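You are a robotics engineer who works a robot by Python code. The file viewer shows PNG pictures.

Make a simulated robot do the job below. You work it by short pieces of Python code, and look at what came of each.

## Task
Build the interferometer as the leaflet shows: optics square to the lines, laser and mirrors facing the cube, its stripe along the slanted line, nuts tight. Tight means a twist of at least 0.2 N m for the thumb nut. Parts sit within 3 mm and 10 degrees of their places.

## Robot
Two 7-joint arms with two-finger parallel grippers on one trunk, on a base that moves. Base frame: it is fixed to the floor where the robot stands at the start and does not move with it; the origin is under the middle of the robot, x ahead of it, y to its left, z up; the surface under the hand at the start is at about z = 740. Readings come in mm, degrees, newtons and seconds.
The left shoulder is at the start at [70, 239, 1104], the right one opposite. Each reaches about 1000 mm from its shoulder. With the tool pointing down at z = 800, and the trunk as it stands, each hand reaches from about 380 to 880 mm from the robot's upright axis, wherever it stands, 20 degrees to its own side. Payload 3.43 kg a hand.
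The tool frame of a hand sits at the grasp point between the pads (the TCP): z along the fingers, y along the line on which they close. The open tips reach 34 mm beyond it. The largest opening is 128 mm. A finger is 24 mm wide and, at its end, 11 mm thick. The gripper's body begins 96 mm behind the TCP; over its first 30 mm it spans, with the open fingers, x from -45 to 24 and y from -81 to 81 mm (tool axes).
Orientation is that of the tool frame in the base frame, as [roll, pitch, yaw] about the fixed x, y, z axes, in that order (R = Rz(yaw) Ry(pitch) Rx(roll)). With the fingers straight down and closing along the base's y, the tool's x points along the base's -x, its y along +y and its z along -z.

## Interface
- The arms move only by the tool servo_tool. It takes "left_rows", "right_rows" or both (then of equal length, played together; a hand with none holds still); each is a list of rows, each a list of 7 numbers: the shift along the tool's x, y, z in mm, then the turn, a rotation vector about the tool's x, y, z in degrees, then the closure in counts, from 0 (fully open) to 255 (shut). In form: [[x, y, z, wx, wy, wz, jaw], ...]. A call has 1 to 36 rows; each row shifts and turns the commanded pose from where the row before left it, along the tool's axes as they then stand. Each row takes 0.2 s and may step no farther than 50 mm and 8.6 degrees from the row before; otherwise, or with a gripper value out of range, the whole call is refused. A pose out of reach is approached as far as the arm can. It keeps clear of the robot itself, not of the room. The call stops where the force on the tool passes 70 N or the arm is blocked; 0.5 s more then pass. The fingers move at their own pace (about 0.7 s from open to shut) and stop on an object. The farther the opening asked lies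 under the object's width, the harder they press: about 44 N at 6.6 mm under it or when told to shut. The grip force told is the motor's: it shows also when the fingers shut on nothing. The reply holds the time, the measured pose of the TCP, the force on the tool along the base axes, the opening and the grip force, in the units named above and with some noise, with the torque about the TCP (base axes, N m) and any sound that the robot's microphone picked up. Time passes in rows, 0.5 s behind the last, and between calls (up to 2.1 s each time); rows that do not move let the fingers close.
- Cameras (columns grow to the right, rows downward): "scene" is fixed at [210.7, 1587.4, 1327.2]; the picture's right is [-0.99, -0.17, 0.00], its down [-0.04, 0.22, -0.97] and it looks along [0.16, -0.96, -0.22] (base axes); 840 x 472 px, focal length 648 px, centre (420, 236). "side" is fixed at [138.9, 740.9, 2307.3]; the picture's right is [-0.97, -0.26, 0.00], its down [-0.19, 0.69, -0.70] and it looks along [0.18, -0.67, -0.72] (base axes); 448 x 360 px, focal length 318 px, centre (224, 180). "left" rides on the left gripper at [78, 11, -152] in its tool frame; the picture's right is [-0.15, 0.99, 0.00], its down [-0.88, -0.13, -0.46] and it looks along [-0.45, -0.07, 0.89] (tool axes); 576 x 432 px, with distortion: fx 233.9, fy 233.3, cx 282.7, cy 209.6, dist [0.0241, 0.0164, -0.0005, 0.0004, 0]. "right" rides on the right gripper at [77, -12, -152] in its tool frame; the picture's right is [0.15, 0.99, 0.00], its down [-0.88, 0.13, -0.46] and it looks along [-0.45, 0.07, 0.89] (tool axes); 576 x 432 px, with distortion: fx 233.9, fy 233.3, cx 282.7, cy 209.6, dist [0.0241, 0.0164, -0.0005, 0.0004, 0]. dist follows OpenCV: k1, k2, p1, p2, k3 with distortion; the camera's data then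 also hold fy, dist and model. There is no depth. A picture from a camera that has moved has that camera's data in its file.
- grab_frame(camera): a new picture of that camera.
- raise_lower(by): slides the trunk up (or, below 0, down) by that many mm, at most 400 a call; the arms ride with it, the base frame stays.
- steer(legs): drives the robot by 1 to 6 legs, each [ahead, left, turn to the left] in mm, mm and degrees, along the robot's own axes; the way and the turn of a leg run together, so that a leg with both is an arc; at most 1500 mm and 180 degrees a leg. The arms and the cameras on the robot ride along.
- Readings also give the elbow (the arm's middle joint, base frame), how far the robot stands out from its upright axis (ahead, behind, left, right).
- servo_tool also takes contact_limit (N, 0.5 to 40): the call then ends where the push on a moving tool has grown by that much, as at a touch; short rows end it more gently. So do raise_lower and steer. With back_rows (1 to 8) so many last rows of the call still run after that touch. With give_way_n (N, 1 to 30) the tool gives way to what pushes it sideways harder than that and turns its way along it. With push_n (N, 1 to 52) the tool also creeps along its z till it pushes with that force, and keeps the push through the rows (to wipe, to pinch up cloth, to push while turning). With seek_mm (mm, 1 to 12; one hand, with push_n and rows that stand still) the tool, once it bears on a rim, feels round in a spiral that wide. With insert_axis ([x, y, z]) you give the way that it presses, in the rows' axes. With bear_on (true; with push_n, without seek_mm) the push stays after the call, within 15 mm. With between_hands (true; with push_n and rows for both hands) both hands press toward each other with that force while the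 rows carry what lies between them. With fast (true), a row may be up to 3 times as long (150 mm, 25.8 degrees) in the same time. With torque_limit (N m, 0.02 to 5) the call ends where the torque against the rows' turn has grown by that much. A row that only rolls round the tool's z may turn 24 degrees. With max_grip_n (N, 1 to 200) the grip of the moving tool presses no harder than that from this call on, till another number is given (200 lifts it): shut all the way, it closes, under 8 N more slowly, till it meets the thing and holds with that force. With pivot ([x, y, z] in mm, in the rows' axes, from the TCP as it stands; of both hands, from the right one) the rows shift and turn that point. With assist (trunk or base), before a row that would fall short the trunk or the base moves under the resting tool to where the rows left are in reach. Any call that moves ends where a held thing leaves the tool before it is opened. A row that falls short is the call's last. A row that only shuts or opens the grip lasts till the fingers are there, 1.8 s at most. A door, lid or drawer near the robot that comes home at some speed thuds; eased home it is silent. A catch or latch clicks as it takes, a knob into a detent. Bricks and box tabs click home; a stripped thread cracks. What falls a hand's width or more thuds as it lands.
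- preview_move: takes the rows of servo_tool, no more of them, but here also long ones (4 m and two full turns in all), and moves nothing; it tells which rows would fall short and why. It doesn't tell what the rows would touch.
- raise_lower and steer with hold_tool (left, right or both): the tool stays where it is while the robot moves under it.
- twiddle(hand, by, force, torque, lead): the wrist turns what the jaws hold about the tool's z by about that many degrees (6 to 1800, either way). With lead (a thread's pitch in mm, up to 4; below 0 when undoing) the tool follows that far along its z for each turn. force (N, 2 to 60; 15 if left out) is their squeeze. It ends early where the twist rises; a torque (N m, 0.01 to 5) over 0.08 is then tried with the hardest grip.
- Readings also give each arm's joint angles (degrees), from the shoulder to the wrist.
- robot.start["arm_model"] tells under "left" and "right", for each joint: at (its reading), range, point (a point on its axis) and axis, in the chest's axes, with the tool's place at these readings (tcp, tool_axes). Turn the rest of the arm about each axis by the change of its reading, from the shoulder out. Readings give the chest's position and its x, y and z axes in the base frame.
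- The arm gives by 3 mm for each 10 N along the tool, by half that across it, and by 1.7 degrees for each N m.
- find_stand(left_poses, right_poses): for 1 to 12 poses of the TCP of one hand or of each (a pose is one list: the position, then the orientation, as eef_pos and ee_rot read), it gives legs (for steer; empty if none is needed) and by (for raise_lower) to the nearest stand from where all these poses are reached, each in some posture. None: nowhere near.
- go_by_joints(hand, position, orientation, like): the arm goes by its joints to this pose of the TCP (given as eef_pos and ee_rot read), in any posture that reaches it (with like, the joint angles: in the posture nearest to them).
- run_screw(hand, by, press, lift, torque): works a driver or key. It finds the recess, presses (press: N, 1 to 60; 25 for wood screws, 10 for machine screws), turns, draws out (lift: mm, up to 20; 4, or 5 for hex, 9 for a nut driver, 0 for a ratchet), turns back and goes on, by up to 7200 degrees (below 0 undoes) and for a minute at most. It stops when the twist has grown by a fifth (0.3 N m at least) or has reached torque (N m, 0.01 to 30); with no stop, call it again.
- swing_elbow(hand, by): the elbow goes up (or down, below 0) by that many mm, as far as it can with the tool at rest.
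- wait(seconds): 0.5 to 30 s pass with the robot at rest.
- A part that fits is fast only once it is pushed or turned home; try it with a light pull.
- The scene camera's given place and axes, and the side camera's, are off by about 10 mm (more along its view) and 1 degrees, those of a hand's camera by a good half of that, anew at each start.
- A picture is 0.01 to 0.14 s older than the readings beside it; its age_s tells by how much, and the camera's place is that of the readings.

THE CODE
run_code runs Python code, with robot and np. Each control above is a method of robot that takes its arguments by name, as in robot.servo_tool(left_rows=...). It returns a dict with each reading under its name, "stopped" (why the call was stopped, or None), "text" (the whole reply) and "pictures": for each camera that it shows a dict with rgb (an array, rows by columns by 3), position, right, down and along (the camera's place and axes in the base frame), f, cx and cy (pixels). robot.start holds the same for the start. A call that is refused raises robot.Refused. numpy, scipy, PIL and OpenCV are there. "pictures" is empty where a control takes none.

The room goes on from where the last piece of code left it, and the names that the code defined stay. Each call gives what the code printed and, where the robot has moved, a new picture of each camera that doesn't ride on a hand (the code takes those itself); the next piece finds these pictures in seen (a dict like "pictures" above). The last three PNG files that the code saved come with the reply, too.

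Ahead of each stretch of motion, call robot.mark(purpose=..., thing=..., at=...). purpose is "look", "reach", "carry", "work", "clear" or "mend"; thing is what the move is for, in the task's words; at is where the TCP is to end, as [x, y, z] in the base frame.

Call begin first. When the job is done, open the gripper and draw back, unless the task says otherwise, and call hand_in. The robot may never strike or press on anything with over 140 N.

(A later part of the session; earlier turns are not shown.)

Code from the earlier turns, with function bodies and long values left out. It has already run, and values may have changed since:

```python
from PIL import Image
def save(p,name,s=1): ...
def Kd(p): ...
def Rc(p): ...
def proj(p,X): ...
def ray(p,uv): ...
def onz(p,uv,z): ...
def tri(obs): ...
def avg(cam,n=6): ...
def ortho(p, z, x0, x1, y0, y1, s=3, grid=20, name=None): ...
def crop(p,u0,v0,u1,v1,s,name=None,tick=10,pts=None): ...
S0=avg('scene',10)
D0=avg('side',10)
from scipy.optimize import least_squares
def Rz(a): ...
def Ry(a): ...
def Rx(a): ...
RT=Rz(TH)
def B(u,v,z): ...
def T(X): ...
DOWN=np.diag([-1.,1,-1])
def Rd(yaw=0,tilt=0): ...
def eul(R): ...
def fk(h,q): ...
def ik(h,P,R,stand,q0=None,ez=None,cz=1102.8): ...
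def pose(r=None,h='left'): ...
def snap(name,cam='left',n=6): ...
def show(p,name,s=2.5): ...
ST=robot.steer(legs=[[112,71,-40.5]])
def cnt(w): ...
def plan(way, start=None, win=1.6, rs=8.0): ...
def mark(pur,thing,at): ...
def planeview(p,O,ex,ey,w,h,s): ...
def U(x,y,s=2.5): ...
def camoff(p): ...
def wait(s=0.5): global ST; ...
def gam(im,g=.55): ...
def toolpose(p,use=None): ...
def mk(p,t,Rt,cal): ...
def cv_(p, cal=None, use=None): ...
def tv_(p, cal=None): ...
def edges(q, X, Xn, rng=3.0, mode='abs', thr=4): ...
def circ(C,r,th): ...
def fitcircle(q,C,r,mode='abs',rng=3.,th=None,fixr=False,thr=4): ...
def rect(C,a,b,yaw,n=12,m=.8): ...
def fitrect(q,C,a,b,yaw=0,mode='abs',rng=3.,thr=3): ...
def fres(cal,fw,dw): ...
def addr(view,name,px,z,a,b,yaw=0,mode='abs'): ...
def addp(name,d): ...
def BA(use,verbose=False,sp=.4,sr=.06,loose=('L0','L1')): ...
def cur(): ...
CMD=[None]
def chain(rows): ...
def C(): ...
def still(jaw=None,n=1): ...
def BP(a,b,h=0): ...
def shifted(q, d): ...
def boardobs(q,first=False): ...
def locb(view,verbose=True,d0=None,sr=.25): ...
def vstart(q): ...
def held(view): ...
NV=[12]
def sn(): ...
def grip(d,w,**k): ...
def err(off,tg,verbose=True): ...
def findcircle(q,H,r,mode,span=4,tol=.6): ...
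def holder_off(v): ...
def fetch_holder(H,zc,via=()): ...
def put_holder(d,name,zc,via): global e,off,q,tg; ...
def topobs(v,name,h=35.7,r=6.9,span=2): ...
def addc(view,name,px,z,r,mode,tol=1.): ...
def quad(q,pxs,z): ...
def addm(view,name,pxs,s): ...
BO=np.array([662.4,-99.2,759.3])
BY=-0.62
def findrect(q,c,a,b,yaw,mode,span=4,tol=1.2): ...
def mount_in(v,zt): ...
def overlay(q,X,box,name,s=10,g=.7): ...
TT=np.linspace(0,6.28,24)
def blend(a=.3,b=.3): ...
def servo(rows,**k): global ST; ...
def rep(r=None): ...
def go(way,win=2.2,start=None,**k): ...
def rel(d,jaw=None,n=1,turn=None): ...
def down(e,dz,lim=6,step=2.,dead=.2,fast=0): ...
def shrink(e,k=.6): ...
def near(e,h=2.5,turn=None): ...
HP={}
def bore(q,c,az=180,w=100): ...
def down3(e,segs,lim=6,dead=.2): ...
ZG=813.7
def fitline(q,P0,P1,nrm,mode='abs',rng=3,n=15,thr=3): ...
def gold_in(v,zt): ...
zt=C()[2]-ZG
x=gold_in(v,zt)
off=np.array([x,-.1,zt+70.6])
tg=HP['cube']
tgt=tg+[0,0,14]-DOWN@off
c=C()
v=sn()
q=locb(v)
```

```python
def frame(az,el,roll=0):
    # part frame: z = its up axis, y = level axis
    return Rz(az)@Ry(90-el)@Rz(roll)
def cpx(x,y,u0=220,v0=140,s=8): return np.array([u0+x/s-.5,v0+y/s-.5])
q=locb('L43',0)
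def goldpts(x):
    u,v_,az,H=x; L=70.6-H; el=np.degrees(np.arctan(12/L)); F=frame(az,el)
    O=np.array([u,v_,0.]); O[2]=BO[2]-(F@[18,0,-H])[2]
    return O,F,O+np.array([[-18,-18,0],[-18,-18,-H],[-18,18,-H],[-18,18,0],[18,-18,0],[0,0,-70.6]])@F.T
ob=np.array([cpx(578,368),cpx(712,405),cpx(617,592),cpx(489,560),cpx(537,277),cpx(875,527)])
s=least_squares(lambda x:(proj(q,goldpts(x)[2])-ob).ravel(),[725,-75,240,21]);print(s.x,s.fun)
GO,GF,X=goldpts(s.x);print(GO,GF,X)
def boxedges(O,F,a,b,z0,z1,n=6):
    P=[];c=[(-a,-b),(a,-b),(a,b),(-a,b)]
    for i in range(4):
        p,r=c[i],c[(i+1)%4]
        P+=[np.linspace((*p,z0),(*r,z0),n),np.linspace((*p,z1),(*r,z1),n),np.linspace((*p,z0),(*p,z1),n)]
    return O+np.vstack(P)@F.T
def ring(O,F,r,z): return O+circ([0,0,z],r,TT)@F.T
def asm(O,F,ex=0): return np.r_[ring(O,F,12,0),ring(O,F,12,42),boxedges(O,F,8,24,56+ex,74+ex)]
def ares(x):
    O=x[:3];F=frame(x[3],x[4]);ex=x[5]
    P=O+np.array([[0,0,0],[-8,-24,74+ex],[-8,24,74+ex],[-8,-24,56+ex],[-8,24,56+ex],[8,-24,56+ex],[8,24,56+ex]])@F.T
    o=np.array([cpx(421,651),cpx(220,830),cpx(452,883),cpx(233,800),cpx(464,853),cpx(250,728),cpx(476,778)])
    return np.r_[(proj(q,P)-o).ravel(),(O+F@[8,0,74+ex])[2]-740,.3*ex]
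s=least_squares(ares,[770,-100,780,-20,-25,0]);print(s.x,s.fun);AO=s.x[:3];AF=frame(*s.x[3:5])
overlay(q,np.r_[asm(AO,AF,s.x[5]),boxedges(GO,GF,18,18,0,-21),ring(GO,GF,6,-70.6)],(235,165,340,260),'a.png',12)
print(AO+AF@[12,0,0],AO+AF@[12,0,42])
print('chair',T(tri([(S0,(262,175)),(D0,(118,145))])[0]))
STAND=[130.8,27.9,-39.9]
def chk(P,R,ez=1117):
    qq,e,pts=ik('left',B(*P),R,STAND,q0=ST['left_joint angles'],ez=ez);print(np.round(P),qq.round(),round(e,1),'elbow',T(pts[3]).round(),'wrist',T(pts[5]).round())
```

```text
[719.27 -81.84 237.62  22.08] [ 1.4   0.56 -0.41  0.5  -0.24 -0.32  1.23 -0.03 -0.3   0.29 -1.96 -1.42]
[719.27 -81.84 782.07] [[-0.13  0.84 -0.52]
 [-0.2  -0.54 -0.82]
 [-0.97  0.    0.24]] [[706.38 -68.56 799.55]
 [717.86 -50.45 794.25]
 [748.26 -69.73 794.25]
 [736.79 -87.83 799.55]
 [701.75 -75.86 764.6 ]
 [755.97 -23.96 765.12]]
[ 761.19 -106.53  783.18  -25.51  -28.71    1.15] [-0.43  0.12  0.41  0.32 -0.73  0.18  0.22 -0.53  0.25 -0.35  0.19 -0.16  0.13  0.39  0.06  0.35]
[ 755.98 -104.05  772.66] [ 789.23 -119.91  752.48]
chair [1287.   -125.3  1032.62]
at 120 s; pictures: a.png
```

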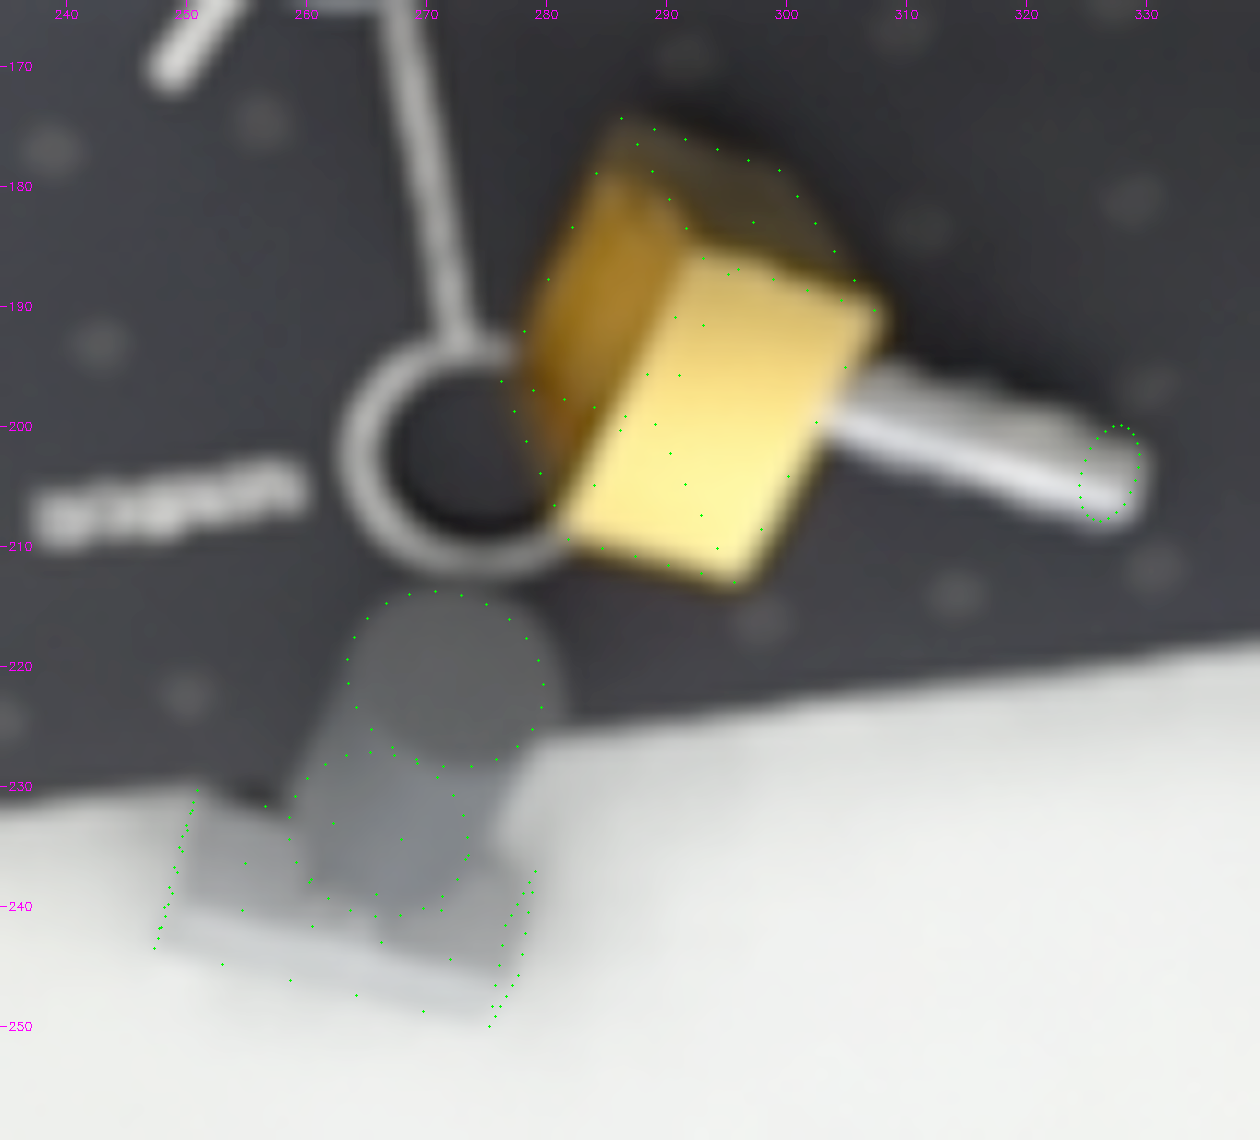

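```python
GC=GO-11*GF[:,2]
def tz(R): return T(R[:,2])
Rg=Rd(57.6,35); Pg=GC-23*tz(Rg)
chk(Pg-45*tz(Rg),Rg);chk(Pg,Rg)
for psi in(0,180):
    Rp=Rd(psi,-41.1); chk(np.array([663,-99,817])-23*tz(Rp),Rp);chk(np.array([663,-99,870])-23*tz(Rp),Rp)
print('assembly')
chk((790,-120,790),Rd(-25,0));Rq=Rd(90,28);chk(np.array([860,-120,752])-25*tz(Rq),Rq);Rq=Rd(90,-55);chk(np.array([860,-120,752])-25*tz(Rq),Rq)
for ps in((180,35),(0,35)):
    Rq=Rd(*ps);chk(np.array([744,-100,778])-25*tz(Rq),Rq)
way=[(Pg-45*tz(Rg),Rg,25,cnt(48))];print(robot.preview_move(left_rows=plan(way,start=CMD[0]))['text'])
```

```text
[ 704. -106.  835.] [  93.    0. -106.   81.  -98.  107.  -24.] 0.0 elbow [ 649.  106. 1116.] wrist [ 632. -220. 1028.]
[718. -84. 798.] [  93.    2. -113.   81.  -97.  100.  -24.] 0.0 elbow [ 653.  117. 1115.] wrist [ 645. -198.  992.]
[678. -99. 834.] [  92.   11. -113.   60.  -40.   91. -119.] 0.0 elbow [ 674.  183. 1108.] wrist [ 833.  -99. 1012.]
[678. -99. 887.] [  92.   13. -101.   62.  -45.   98. -113.] 0.0 elbow [ 676.  197. 1111.] wrist [ 833.  -99. 1065.]
[648. -99. 834.] [ 130.  -23. -147.  130. -128.   55. -172.] 74.8 elbow [ 488.   -0. 1335.] wrist [ 441.  -54. 1004.]
[648. -99. 887.] [ 140.  -23. -147.  132. -128.   48. -172.] 74.9 elbow [ 449.   13. 1382.] wrist [ 445.  -46. 1049.]
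assembly
[ 790 -120  790] [  92.   11. -109.   69.  -81.   74. -130.] 0.0 elbow [ 674.  186. 1113.] wrist [ 790. -120. 1026.]
[ 860. -132.  774.] [  81.  -17. -100.   10. -104.   98.  -44.] 30.7 elbow [ 577.   -0. 1040.] wrist [ 831. -218.  990.]
[ 860. -100.  766.] [  91.   27. -130.   71.    8.   27. -102.] 0.0 elbow [ 682.  310. 1092.] wrist [860.  94. 902.]
[ 758. -100.  798.] [  78.   -4. -147.    2. -164. -113. -142.] 179.0 elbow [628.  97. 992.] wrist [940. -24. 942.]
[ 730. -100.  798.] [  93.   14. -112.  106. -125.   84.  -61.] 0.0 elbow [ 678.  204. 1115.] wrist [ 594. -100.  992.]
every row is in reach
at 120 s; pictures: scene, side
```

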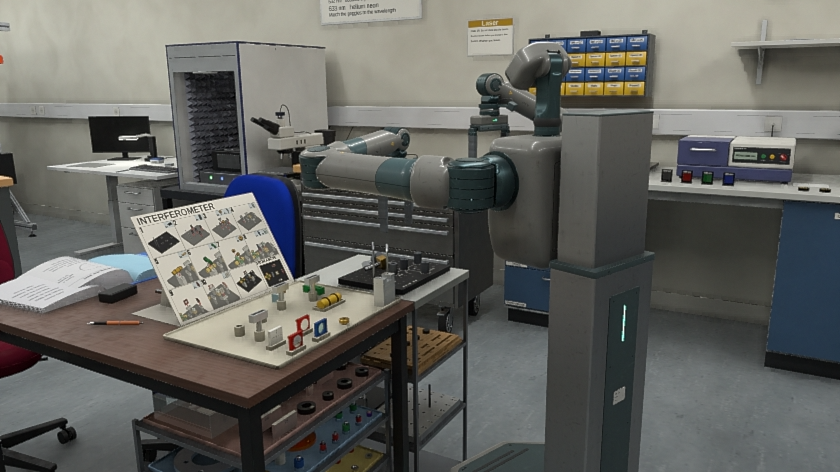

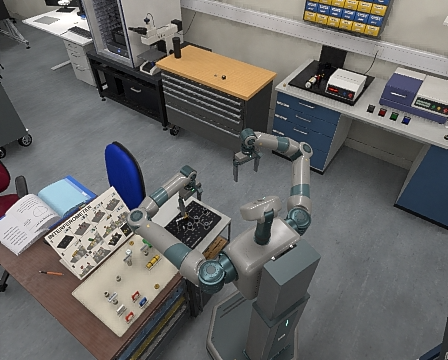

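```python
mark('mend','cube mount',Pg); go(way)
v=sn();q=locb(v);show(q,'a.png',2.5)
overlay(q,np.r_[asm(AO,AF,1),boxedges(GO,GF,18,18,0,-22),ring(GO,GF,6,-70.6)],(200,140,330,225),'b.png',11)
```

```text
aim [ 704.09 -105.76  835.14]
t 122.8 C [ 704.9 -105.3  835.1] rot [ -0.14 -34.82  57.35] F [-0.5  0.  -0.1] M [-0.    0.01  0.03] w 47.4 g 0.0 q [  98    0 -114   83  -92  100  -22] | chain [ 704.1 -105.8  835.1] [  0.  -35.   57.6]
locb L44 n 25 ['m1'] rms 0.1 d [-0.67 -1.08 -0.44  0.2  -0.2  -0.  ] tcp [ 704.22 -106.33  834.63] rot [ -0.22 -35.09  57.4 ]
at 123 s; pictures: scene, side, a.png, b.png
```

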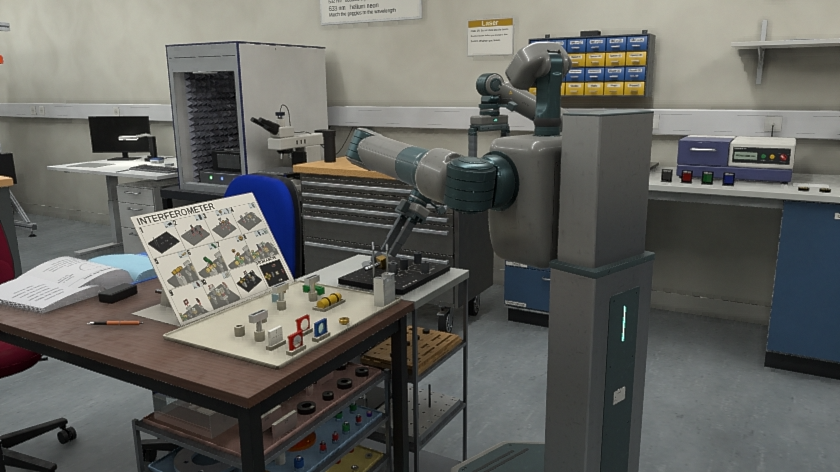

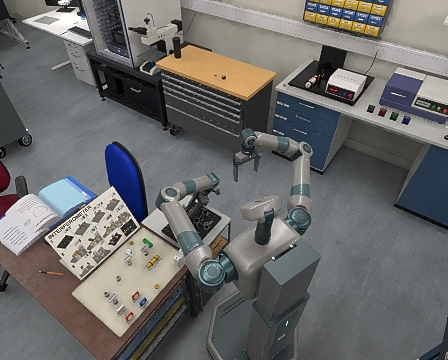

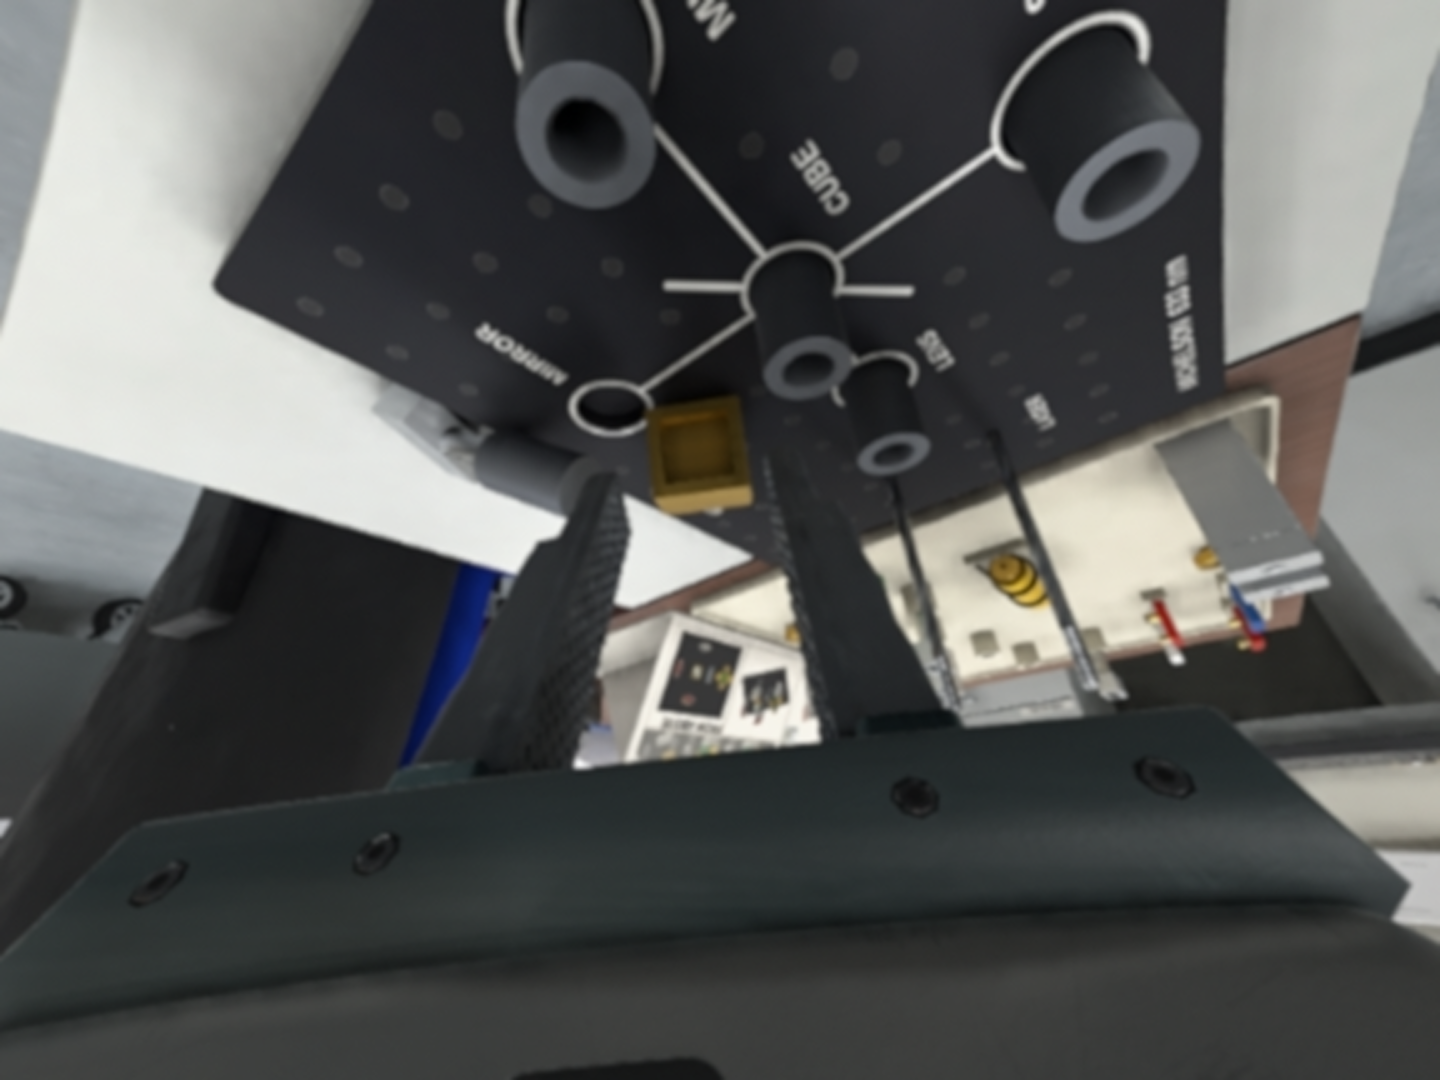

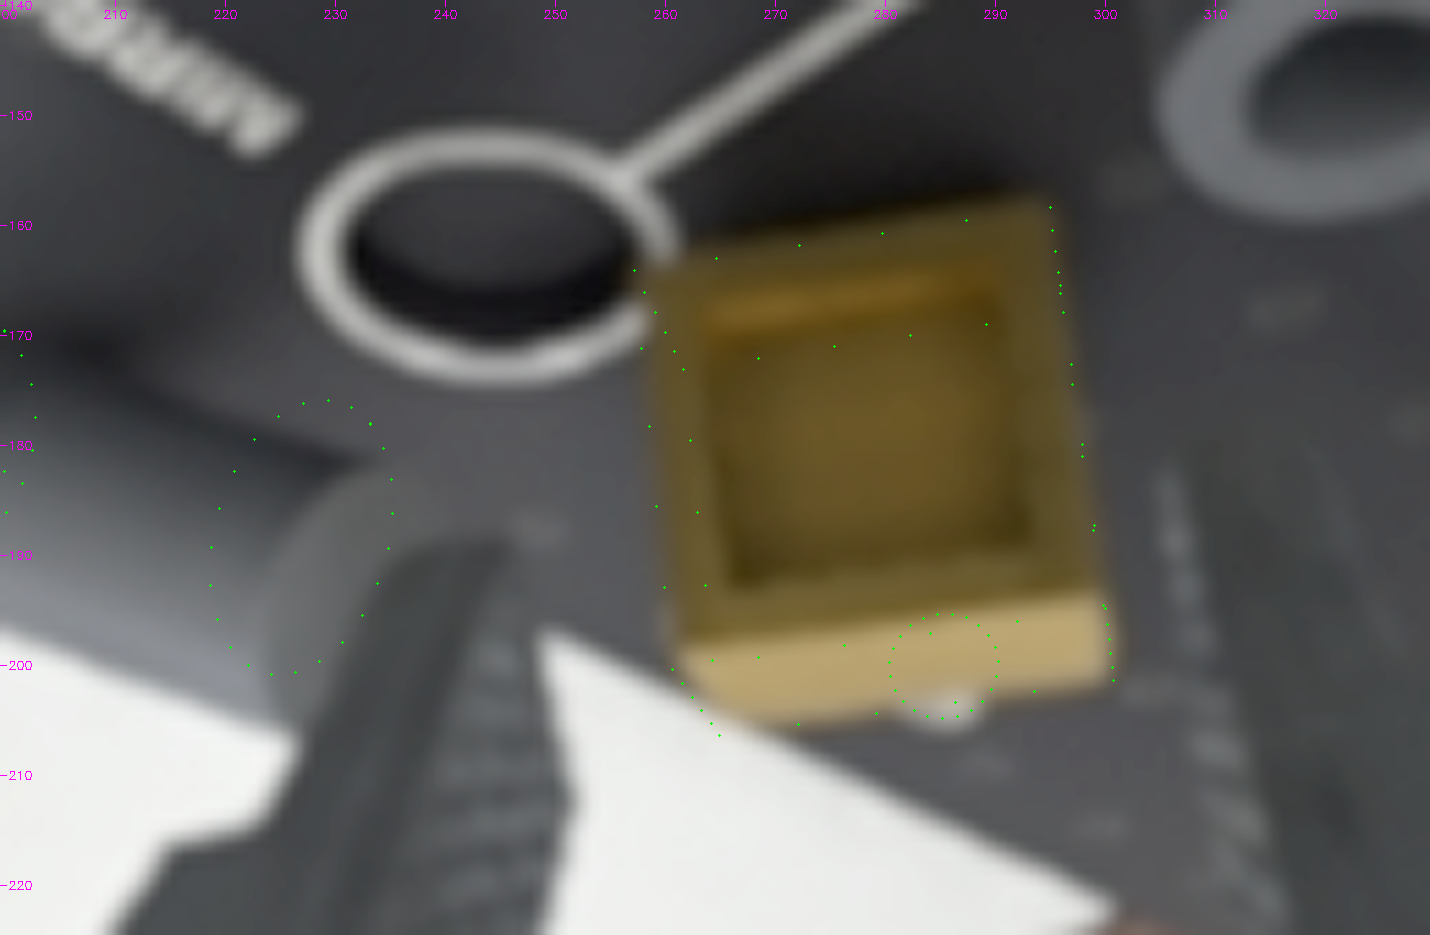

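```python
q43=locb('L43',0);q44=locb('L44',0)
c2_=lambda x,y:cpx(x,y,200,140,11)
def goldpose(x):
    u,v_,az,H,Lt=x; el=np.degrees(np.arctan(12/(Lt-H))); F=frame(az,el); O=np.array([u,v_,0.]); O[2]=BO[2]-(F@[18,0,-H])[2]; return O,F,el
def gres(x):
    O,F,el=goldpose(x);H,Lt=x[3:]
    a=proj(q43,O+np.array([[-18,-18,0],[-18,-18,-H],[-18,18,-H],[-18,18,0],[18,-18,0],[0,0,-Lt]])@F.T)-np.array([cpx(578,368),cpx(712,405),cpx(617,592),cpx(489,560),cpx(537,277),cpx(868,522)])
    b=proj(q44,O+np.array([[18,18,0],[18,-18,0],[-18,18,0],[-18,-18,0],[-18,-18,-H],[-18,18,-H],[-6,0,-Lt]])@F.T)-np.array([c2_(632,262),c2_(1050,190),c2_(674,650),c2_(1103,590),c2_(1113,685),c2_(716,738),c2_(948,730)])
    return np.r_[a.ravel(),b.ravel()]
s=least_squares(gres,[719,-82,237,22,71]);print(s.x,s.fun);GO,GF,gel=goldpose(s.x);print(GO,gel);gx=s.x
overlay(q44,asm(AO,AF,1),(135,140,255,220),'b.png',12,.8)
```

```text
[718.21 -83.16 237.15  23.82  74.81] [ 0.2   0.02 -0.4   0.56 -0.43 -0.33 -0.14 -0.57 -1.12 -0.18  0.35  0.06  0.06 -0.19  0.15  0.74 -0.46  0.89  0.32  0.92  0.06 -0.25  0.29 -0.26  0.09 -0.06]
[718.21 -83.16 782.28] 13.245117100956323
at 123 s; pictures: b.png
```

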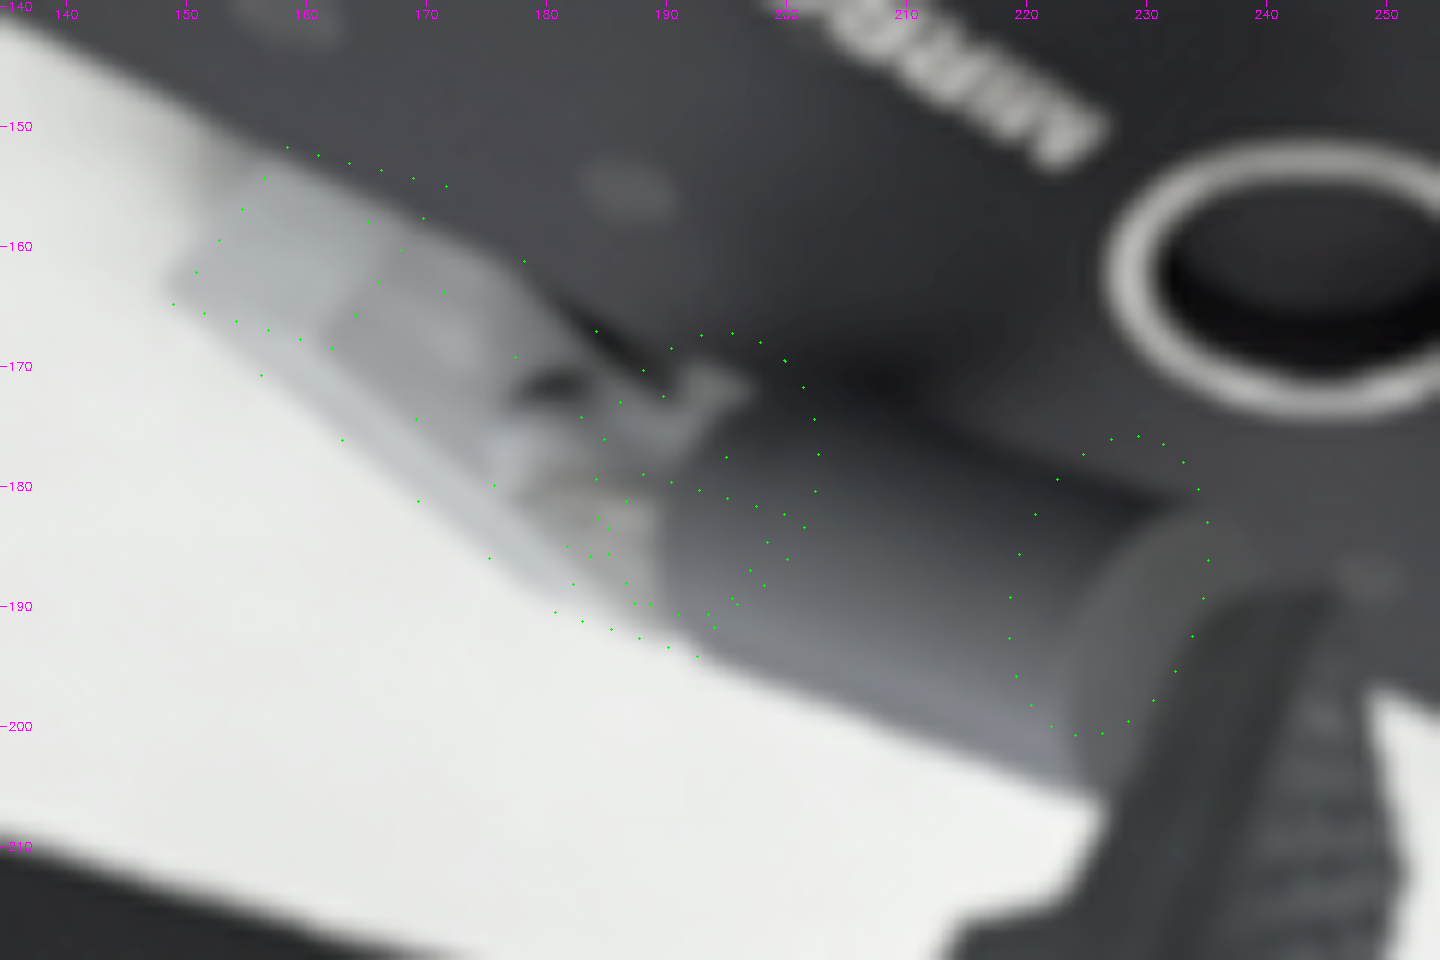

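```python
c3_=lambda x,y:cpx(x,y,135,140,12)
def ares(x):
    O=x[:3];F=frame(x[3],x[4]);ex=x[5]
    P=O+np.array([[0,0,0],[-8,-24,74+ex],[-8,24,74+ex],[-8,-24,56+ex],[-8,24,56+ex],[8,-24,56+ex],[8,24,56+ex]])@F.T
    o=np.array([cpx(421,651),cpx(220,830),cpx(452,883),cpx(233,800),cpx(464,853),cpx(250,728),cpx(476,778)])
    P2=O+np.array([[0,0,0],[0,0,42],[-8,-24,74+ex],[-8,-24,56+ex]])@F.T
    o2=np.array([c3_(1165,655),c3_(748,520),c3_(158,285),c3_(322,335)])
    return np.r_[(proj(q43,P)-o).ravel(),(proj(q44,P2)-o2).ravel()]
s=least_squares(ares,[760,-100,785,-25,-28,3]);print(s.x,s.fun);AO=s.x[:3];AF=frame(*s.x[3:5]);ax=s.x
print('head low edge',AO+AF@[8,0,74+ax[5]],'holder low',AO+AF@[12,0,42])
GC=GO-11.5*GF[:,2];Rg=Rd(57.2,35); Pg=GC-23.5*tz(Rg)
for nm,X in(('fallen',ring(AO,AF,12,0)),('cube holder',circ(HP['cube'],12,TT)),('lens holder',circ(HP['lens'],12,TT))):
    Y=(X-Pg)@(RT.T@Rg); print(nm,Y.min(0),Y.max(0))
```

```text
[ 757.69 -104.92  790.26  -25.73  -32.45    9.03] [ 0.07  0.37  0.25  0.01 -1.03 -0.06 -0.07 -0.17 -0.15  0.09  0.   -0.04 -0.11  0.59 -0.65 -0.08  1.29 -0.98  0.59  0.18 -0.52  0.67]
head low edge [ 816.95 -133.47  738.96] holder low [ 783.82 -117.51  757.6 ]
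fallen [-11.16 -51.49  -0.23] [ 12.17 -38.41  20.5 ]
cube holder [ 27.04  25.78 -25.71] [ 46.64  49.7  -11.98]
lens holder [-14.35  57.68   3.27] [ 5.25 81.6  17.  ]
at 123 s; pictures: none, as the robot has not moved
```

```python
def vst(q): return (B(*q['t']),CMD[0][1])
yv=T(Rg[:,1])
go([(Pg+.8*yv-33*tz(Rg),Rg,12,cnt(44)),(Pg+.8*yv,Rg,9)],win=1.6,start=vst(q44))
v=sn();q=locb(v);print('head centre in tool',(GC-q['t'])@q['Rt'])
overlay(q,np.r_[asm(AO,AF,9),boxedges(GO,GF,18,18,0,-23.5)],(200,150,330,245),'b.png',11)
```

```text
aim [716.31 -84.66 798.89]
t 124.8 C [714.4 -82.  799.4] rot [ -0.12 -34.98  57.39] F [ 0.4 -0.2 -0.3] M [ 0.   -0.03 -0.02] w 44.8 g 0.1 q [  96    2 -116   84  -95   98  -21] | chain [716.4 -83.9 799.4] [  0.  -35.   57.2]
locb L45 n 23 ['m1'] rms 0.09 d [ 0.3  -1.98 -1.04  0.09 -0.13 -0.03] tcp [714.73 -83.95 798.36] rot [ -0.19 -35.13  57.4 ]
head centre in tool [-0.46 -2.48 23.22]
at 125 s; pictures: scene, side, b.png
```

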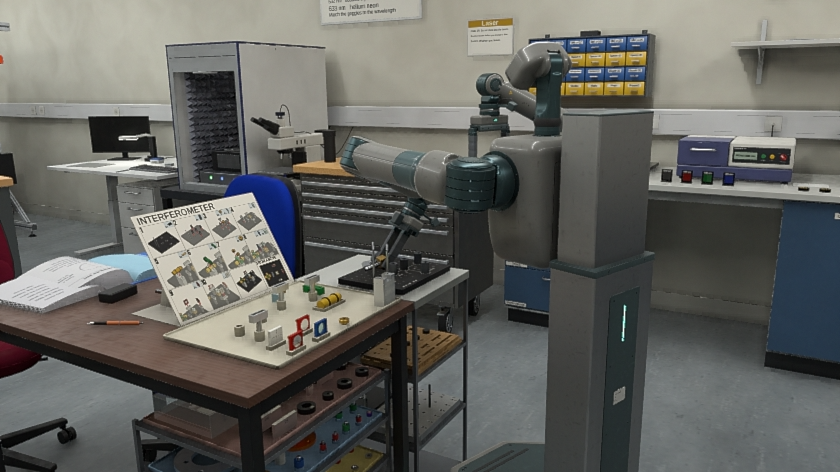

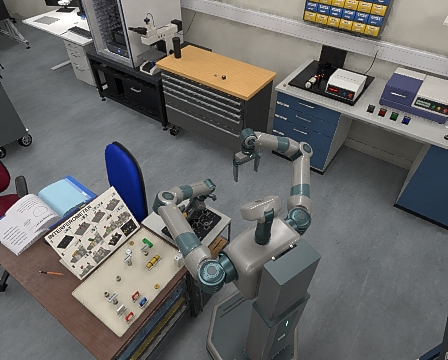

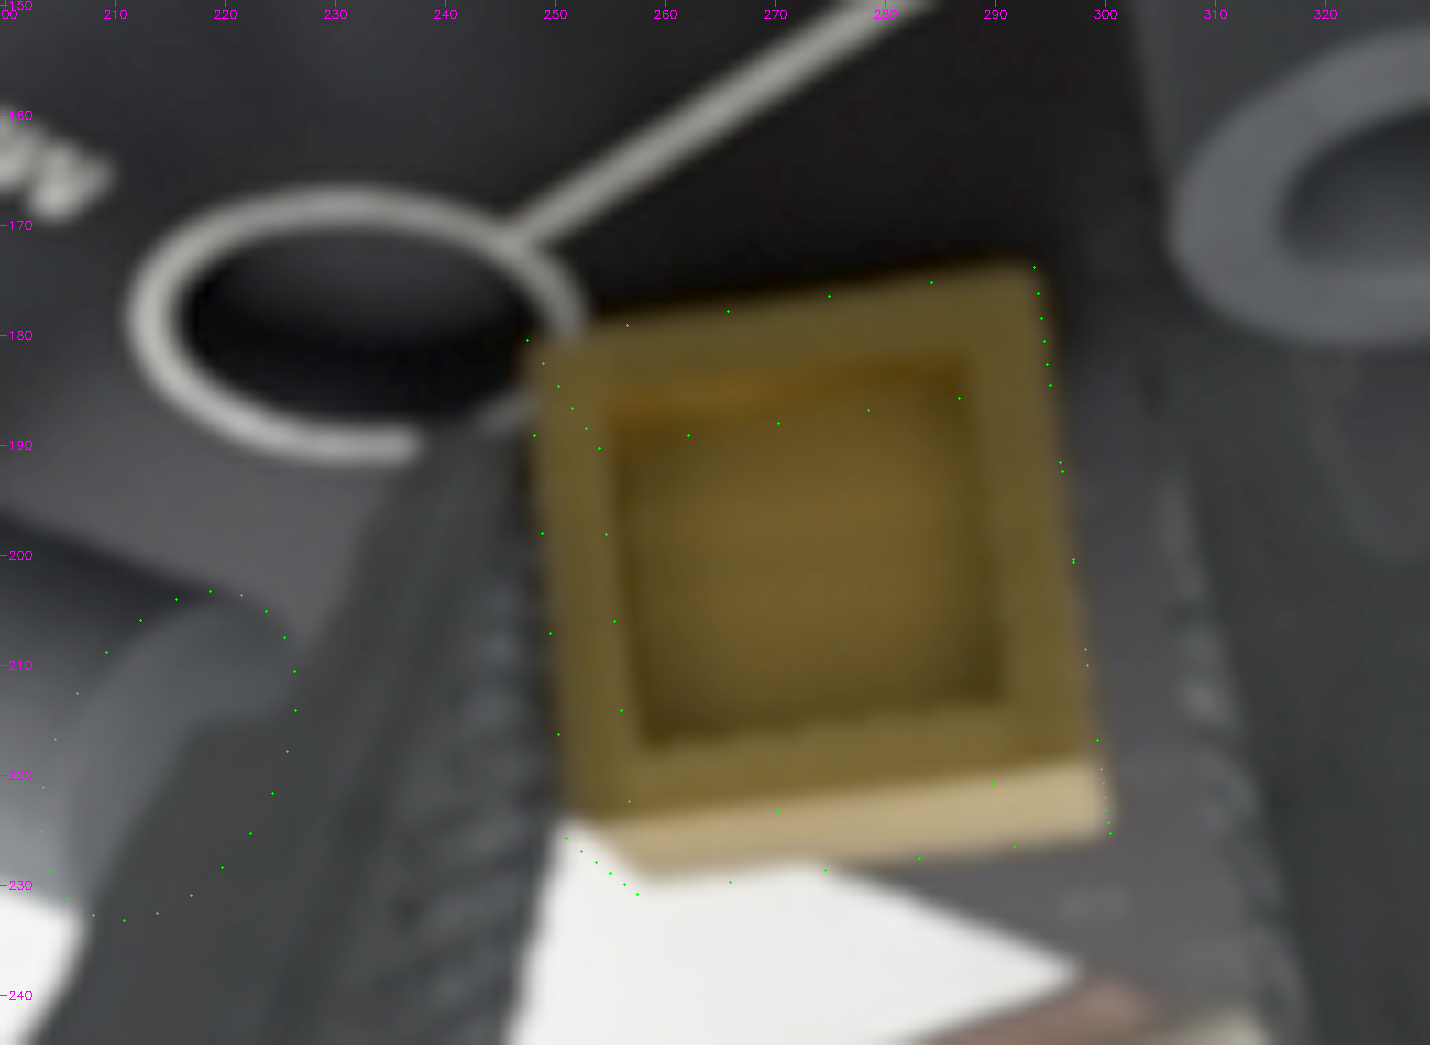

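```python
grip(-1.2*yv,44)
v=sn();q=locb(v); assert 33<ST['left_grip_width']<38
def fitsegs(q,posef,x0,segs,prior=None,rng=3,n=10,thr=2.5):
    P=np.vstack([np.linspace(a,b,n) for a,b in segs]);D=np.vstack([np.tile((np.array(b,float)-a)*.002,(n,1)) for a,b in segs]);x=np.array(x0,float)
    def W(x,P): O,F=posef(x); return O+P@F.T
    for it in range(4):
        m,nn,ok=edges(q,W(x,P),W(x,P+D),rng if it<2 else 1.5,'abs',thr)
        s=least_squares(lambda x:np.r_[((proj(q,W(x,P))-m)*nn).sum(1)*ok,[] if prior is None else (x-x0)/np.array(prior)*.2],x,loss='soft_l1',f_scale=.25);x=s.x
    r=s.fun[:len(P)].reshape(-1,n); print('fit',x,'res',(r.sum(1)/np.maximum(ok.reshape(-1,n).sum(1),1)).round(2),ok.reshape(-1,n).sum(1)); return x
GS=[((18,-13,0),(18,13,0)),((-18,-13,0),(-18,13,0)),((-18,-13,-23),(-18,13,-23)),((-13.2,-10,0),(-13.2,10,0)),((-10,13.2,0),(10,13.2,0)),((-10,-13.2,0),(10,-13.2,0))]
x=fitsegs(q,lambda x:goldpose([*x,23,73.5])[:2],gx[:3],GS)
O,F,gel=goldpose([*x,23,73.5]);gO=(O-q['t'])@q['Rt'];gF=q['Rt'].T@F;print(gO,gF,gel)
off=gO-73.5*gF[:,2];lean=np.degrees(np.arctan2(gF[0,2],-gF[2,2]));print(off,lean)
Rp=Rd(BY,-lean);print(RT.T@Rp@gF)
tg=HP['cube'];tgt=tg+[0,0,16]-T(Rp@off);c=C()
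way=[(c+[0,0,45],None,15),(tgt+[0,0,6],Rp,15),(tgt,Rp,8)]
mark('mend','cube mount',tgt-[0,0,52]); rows=plan(way,start=CMD[0],win=2.2,rs=6);print(len(rows),robot.preview_move(left_rows=rows)['text'])
servo(rows)
e,q=err(off,tg);v='L%d'%(NV[0]-1);show(q,'a.png',2)
x=fitsegs(tv_(v),lambda x:(gO+[x[0],x[1],x[2]],Ry(x[3])@gF),[0,0,0,0],GS,prior=[3,3,.3,.3])
overlay(q,np.r_[circ(tg,12,TT),circ(q['t']+q['Rt']@off,6,TT),boxedges(q['t']+q['Rt']@gO,q['Rt']@gF,18,18,0,-23)],(230,160,330,255),'b.png',11)
```

```text
t 126.2 C [716.1 -82.7 798.5] rot [  0.07 -35.01  57.28] F [-0.9  0.  -0.4] M [ 0.   -0.04  0.01] w 35.6 g 44.0 q [  96    2 -116   84  -95   98  -22] | chain [716.8 -84.  799.4] [ -0.03 -35.    57.25]
   > left_mean force: [0.08, 0.18, 0.21]
locb L46 n 23 ['m1'] rms 0.1 d [-0.02 -1.89 -0.21  0.14 -0.15 -0.04] tcp [716.08 -84.54 798.24] rot [  0.01 -35.21  57.27]
fit [716.97 -82.75 237.01] res [-0.25  0.26 -0.26  0.28  0.21 -0.9 ] [10 10 10 10  9  4]
[ 7.66  0.22 14.31] [[ 0.75  0.    0.66]
 [ 0.   -1.    0.  ]
 [ 0.66 -0.   -0.75]] 13.366930696316846
[-40.97  -0.1   69.42] 41.42784544046678
[[-1.   -0.01  0.  ]
 [ 0.01 -1.    0.  ]
 [-0.    0.    1.  ]]
21 every row is in reach
t 131.0 C [679.8 -99.4 886.4] rot [-0.19 41.33 -0.77] F [ 0.1  0.3 -2.2] M [-0.02 -0.02 -0.01] w 35.6 g 43.8 q [  85   14  -85   64  -57  105 -106] | chain [678.3 -99.1 888.4] [ 0.   41.43 -0.62]
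locb L47 n 25 ['m1'] rms 0.08 d [ 0.97  0.79  0.58  0.04 -0.04 -0.01] tcp [680.72 -98.6  886.96] rot [-0.14 41.29 -0.75]
err [ 2.65  0.39 14.56]
fit [-0.56 -0.52  0.86  1.06] res [-0.03 -0.37  0.06  0.37  0.2  -0.25] [10 10  9 10  9  5]
at 131 s; pictures: scene, side, a.png, b.png
```

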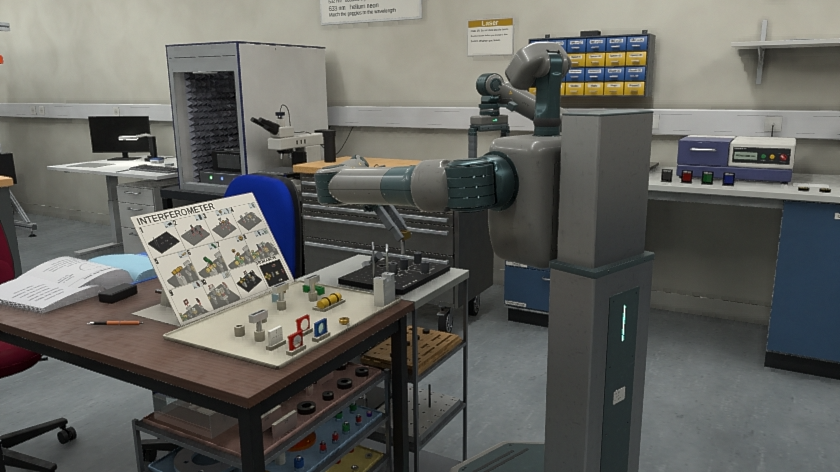

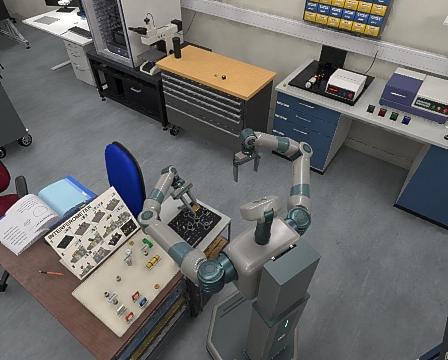

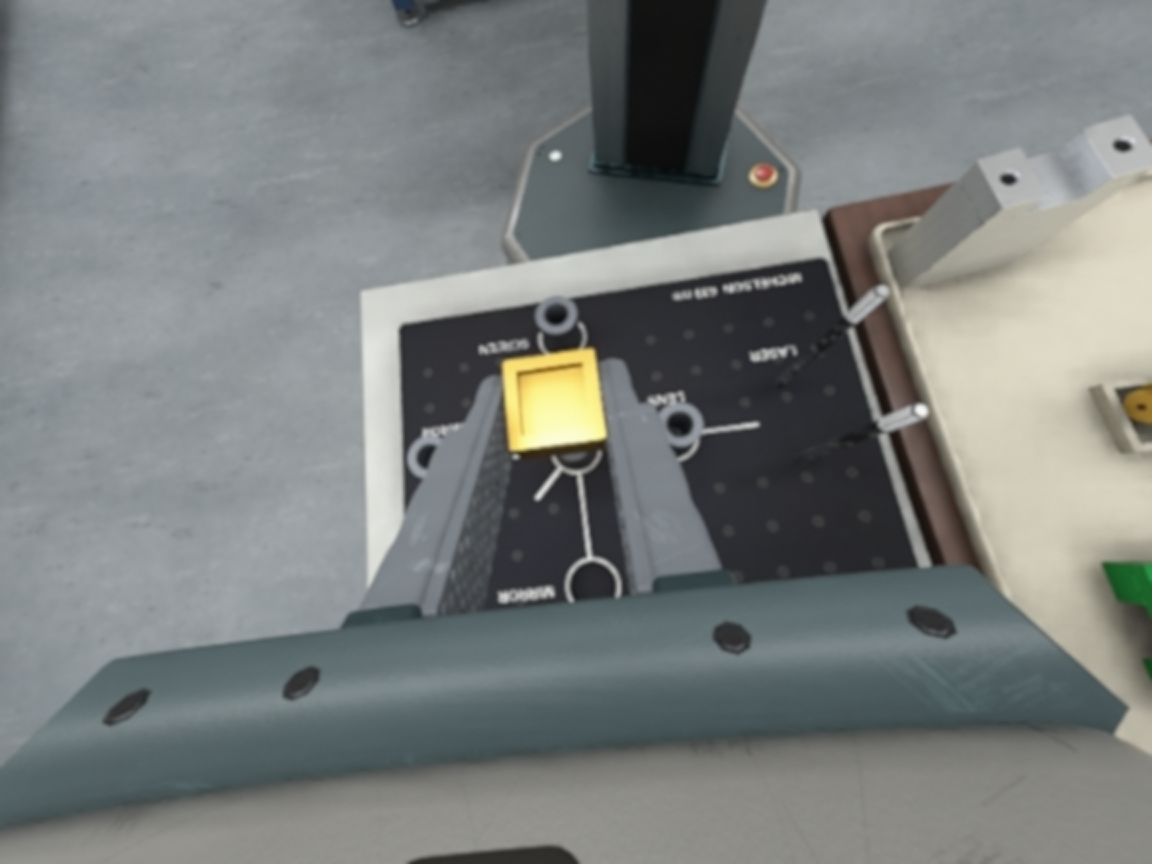

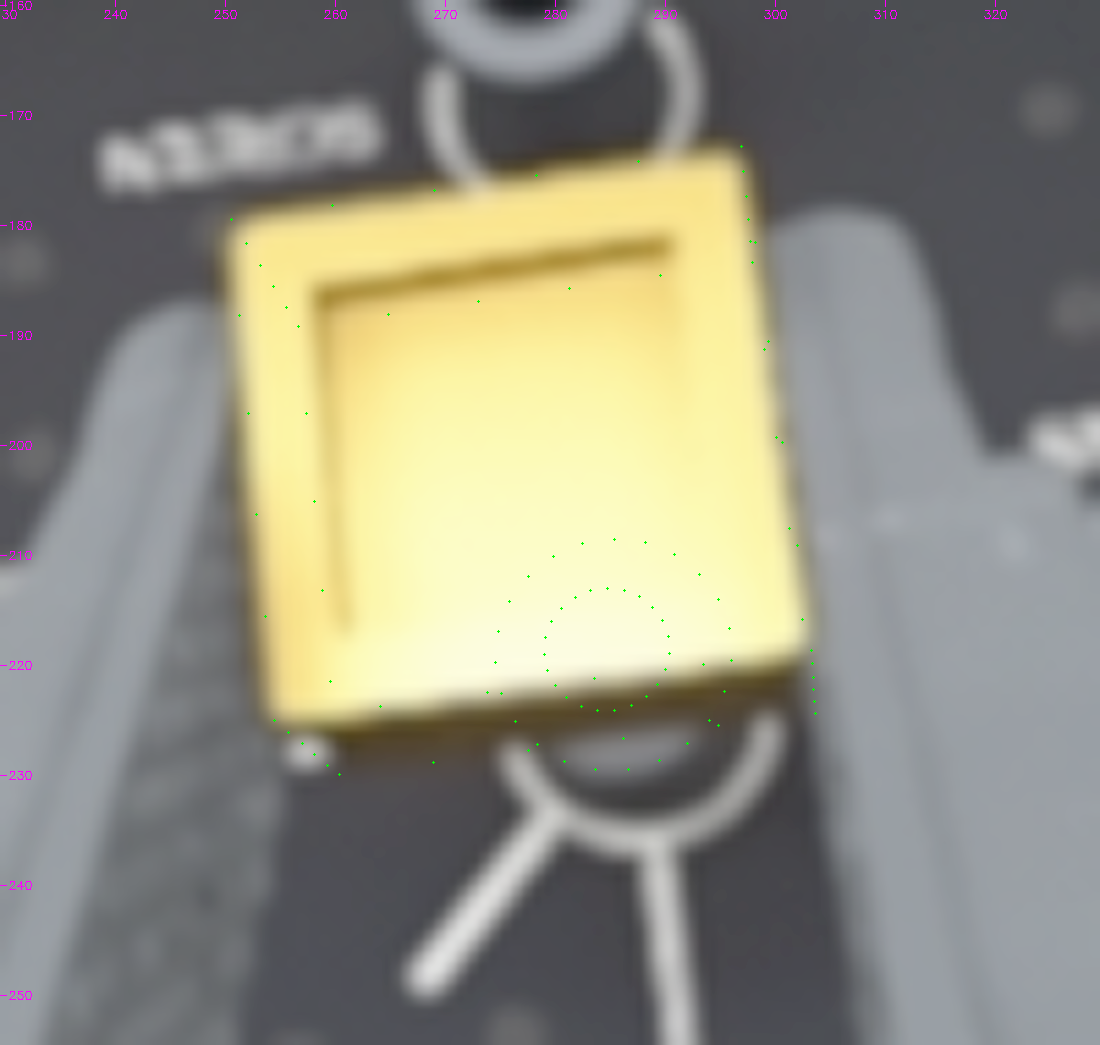

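```python
near(shrink(e),5);e,q=err(off,tg)
S=avg('scene',10);crop(S,385,220,425,272,18,'a.png')
r=snap('R3','right',10);crop(r,395,175,465,235,14,'b.png')
```

```text
t 132.0 C [680.1 -98.7 876.7] rot [-0.02 41.33 -0.69] F [-0.7 -1.3 -2.4] M [ 0.02 -0.02  0.01] w 35.6 g 44.5 q [  84   14  -85   64  -58  104 -107] | chain [676.6 -99.5 878.2] [-0.05 41.4  -0.66]
locb L48 n 25 ['screen'] rms 0.1 d [ 0.08 -0.21  1.15 -0.03 -0.04 -0.01] tcp [680.14 -98.91 877.8 ] rot [-0.06 41.29 -0.72]
err [2.08 0.17 5.4 ]
at 132 s; pictures: scene, side, a.png, b.png
```

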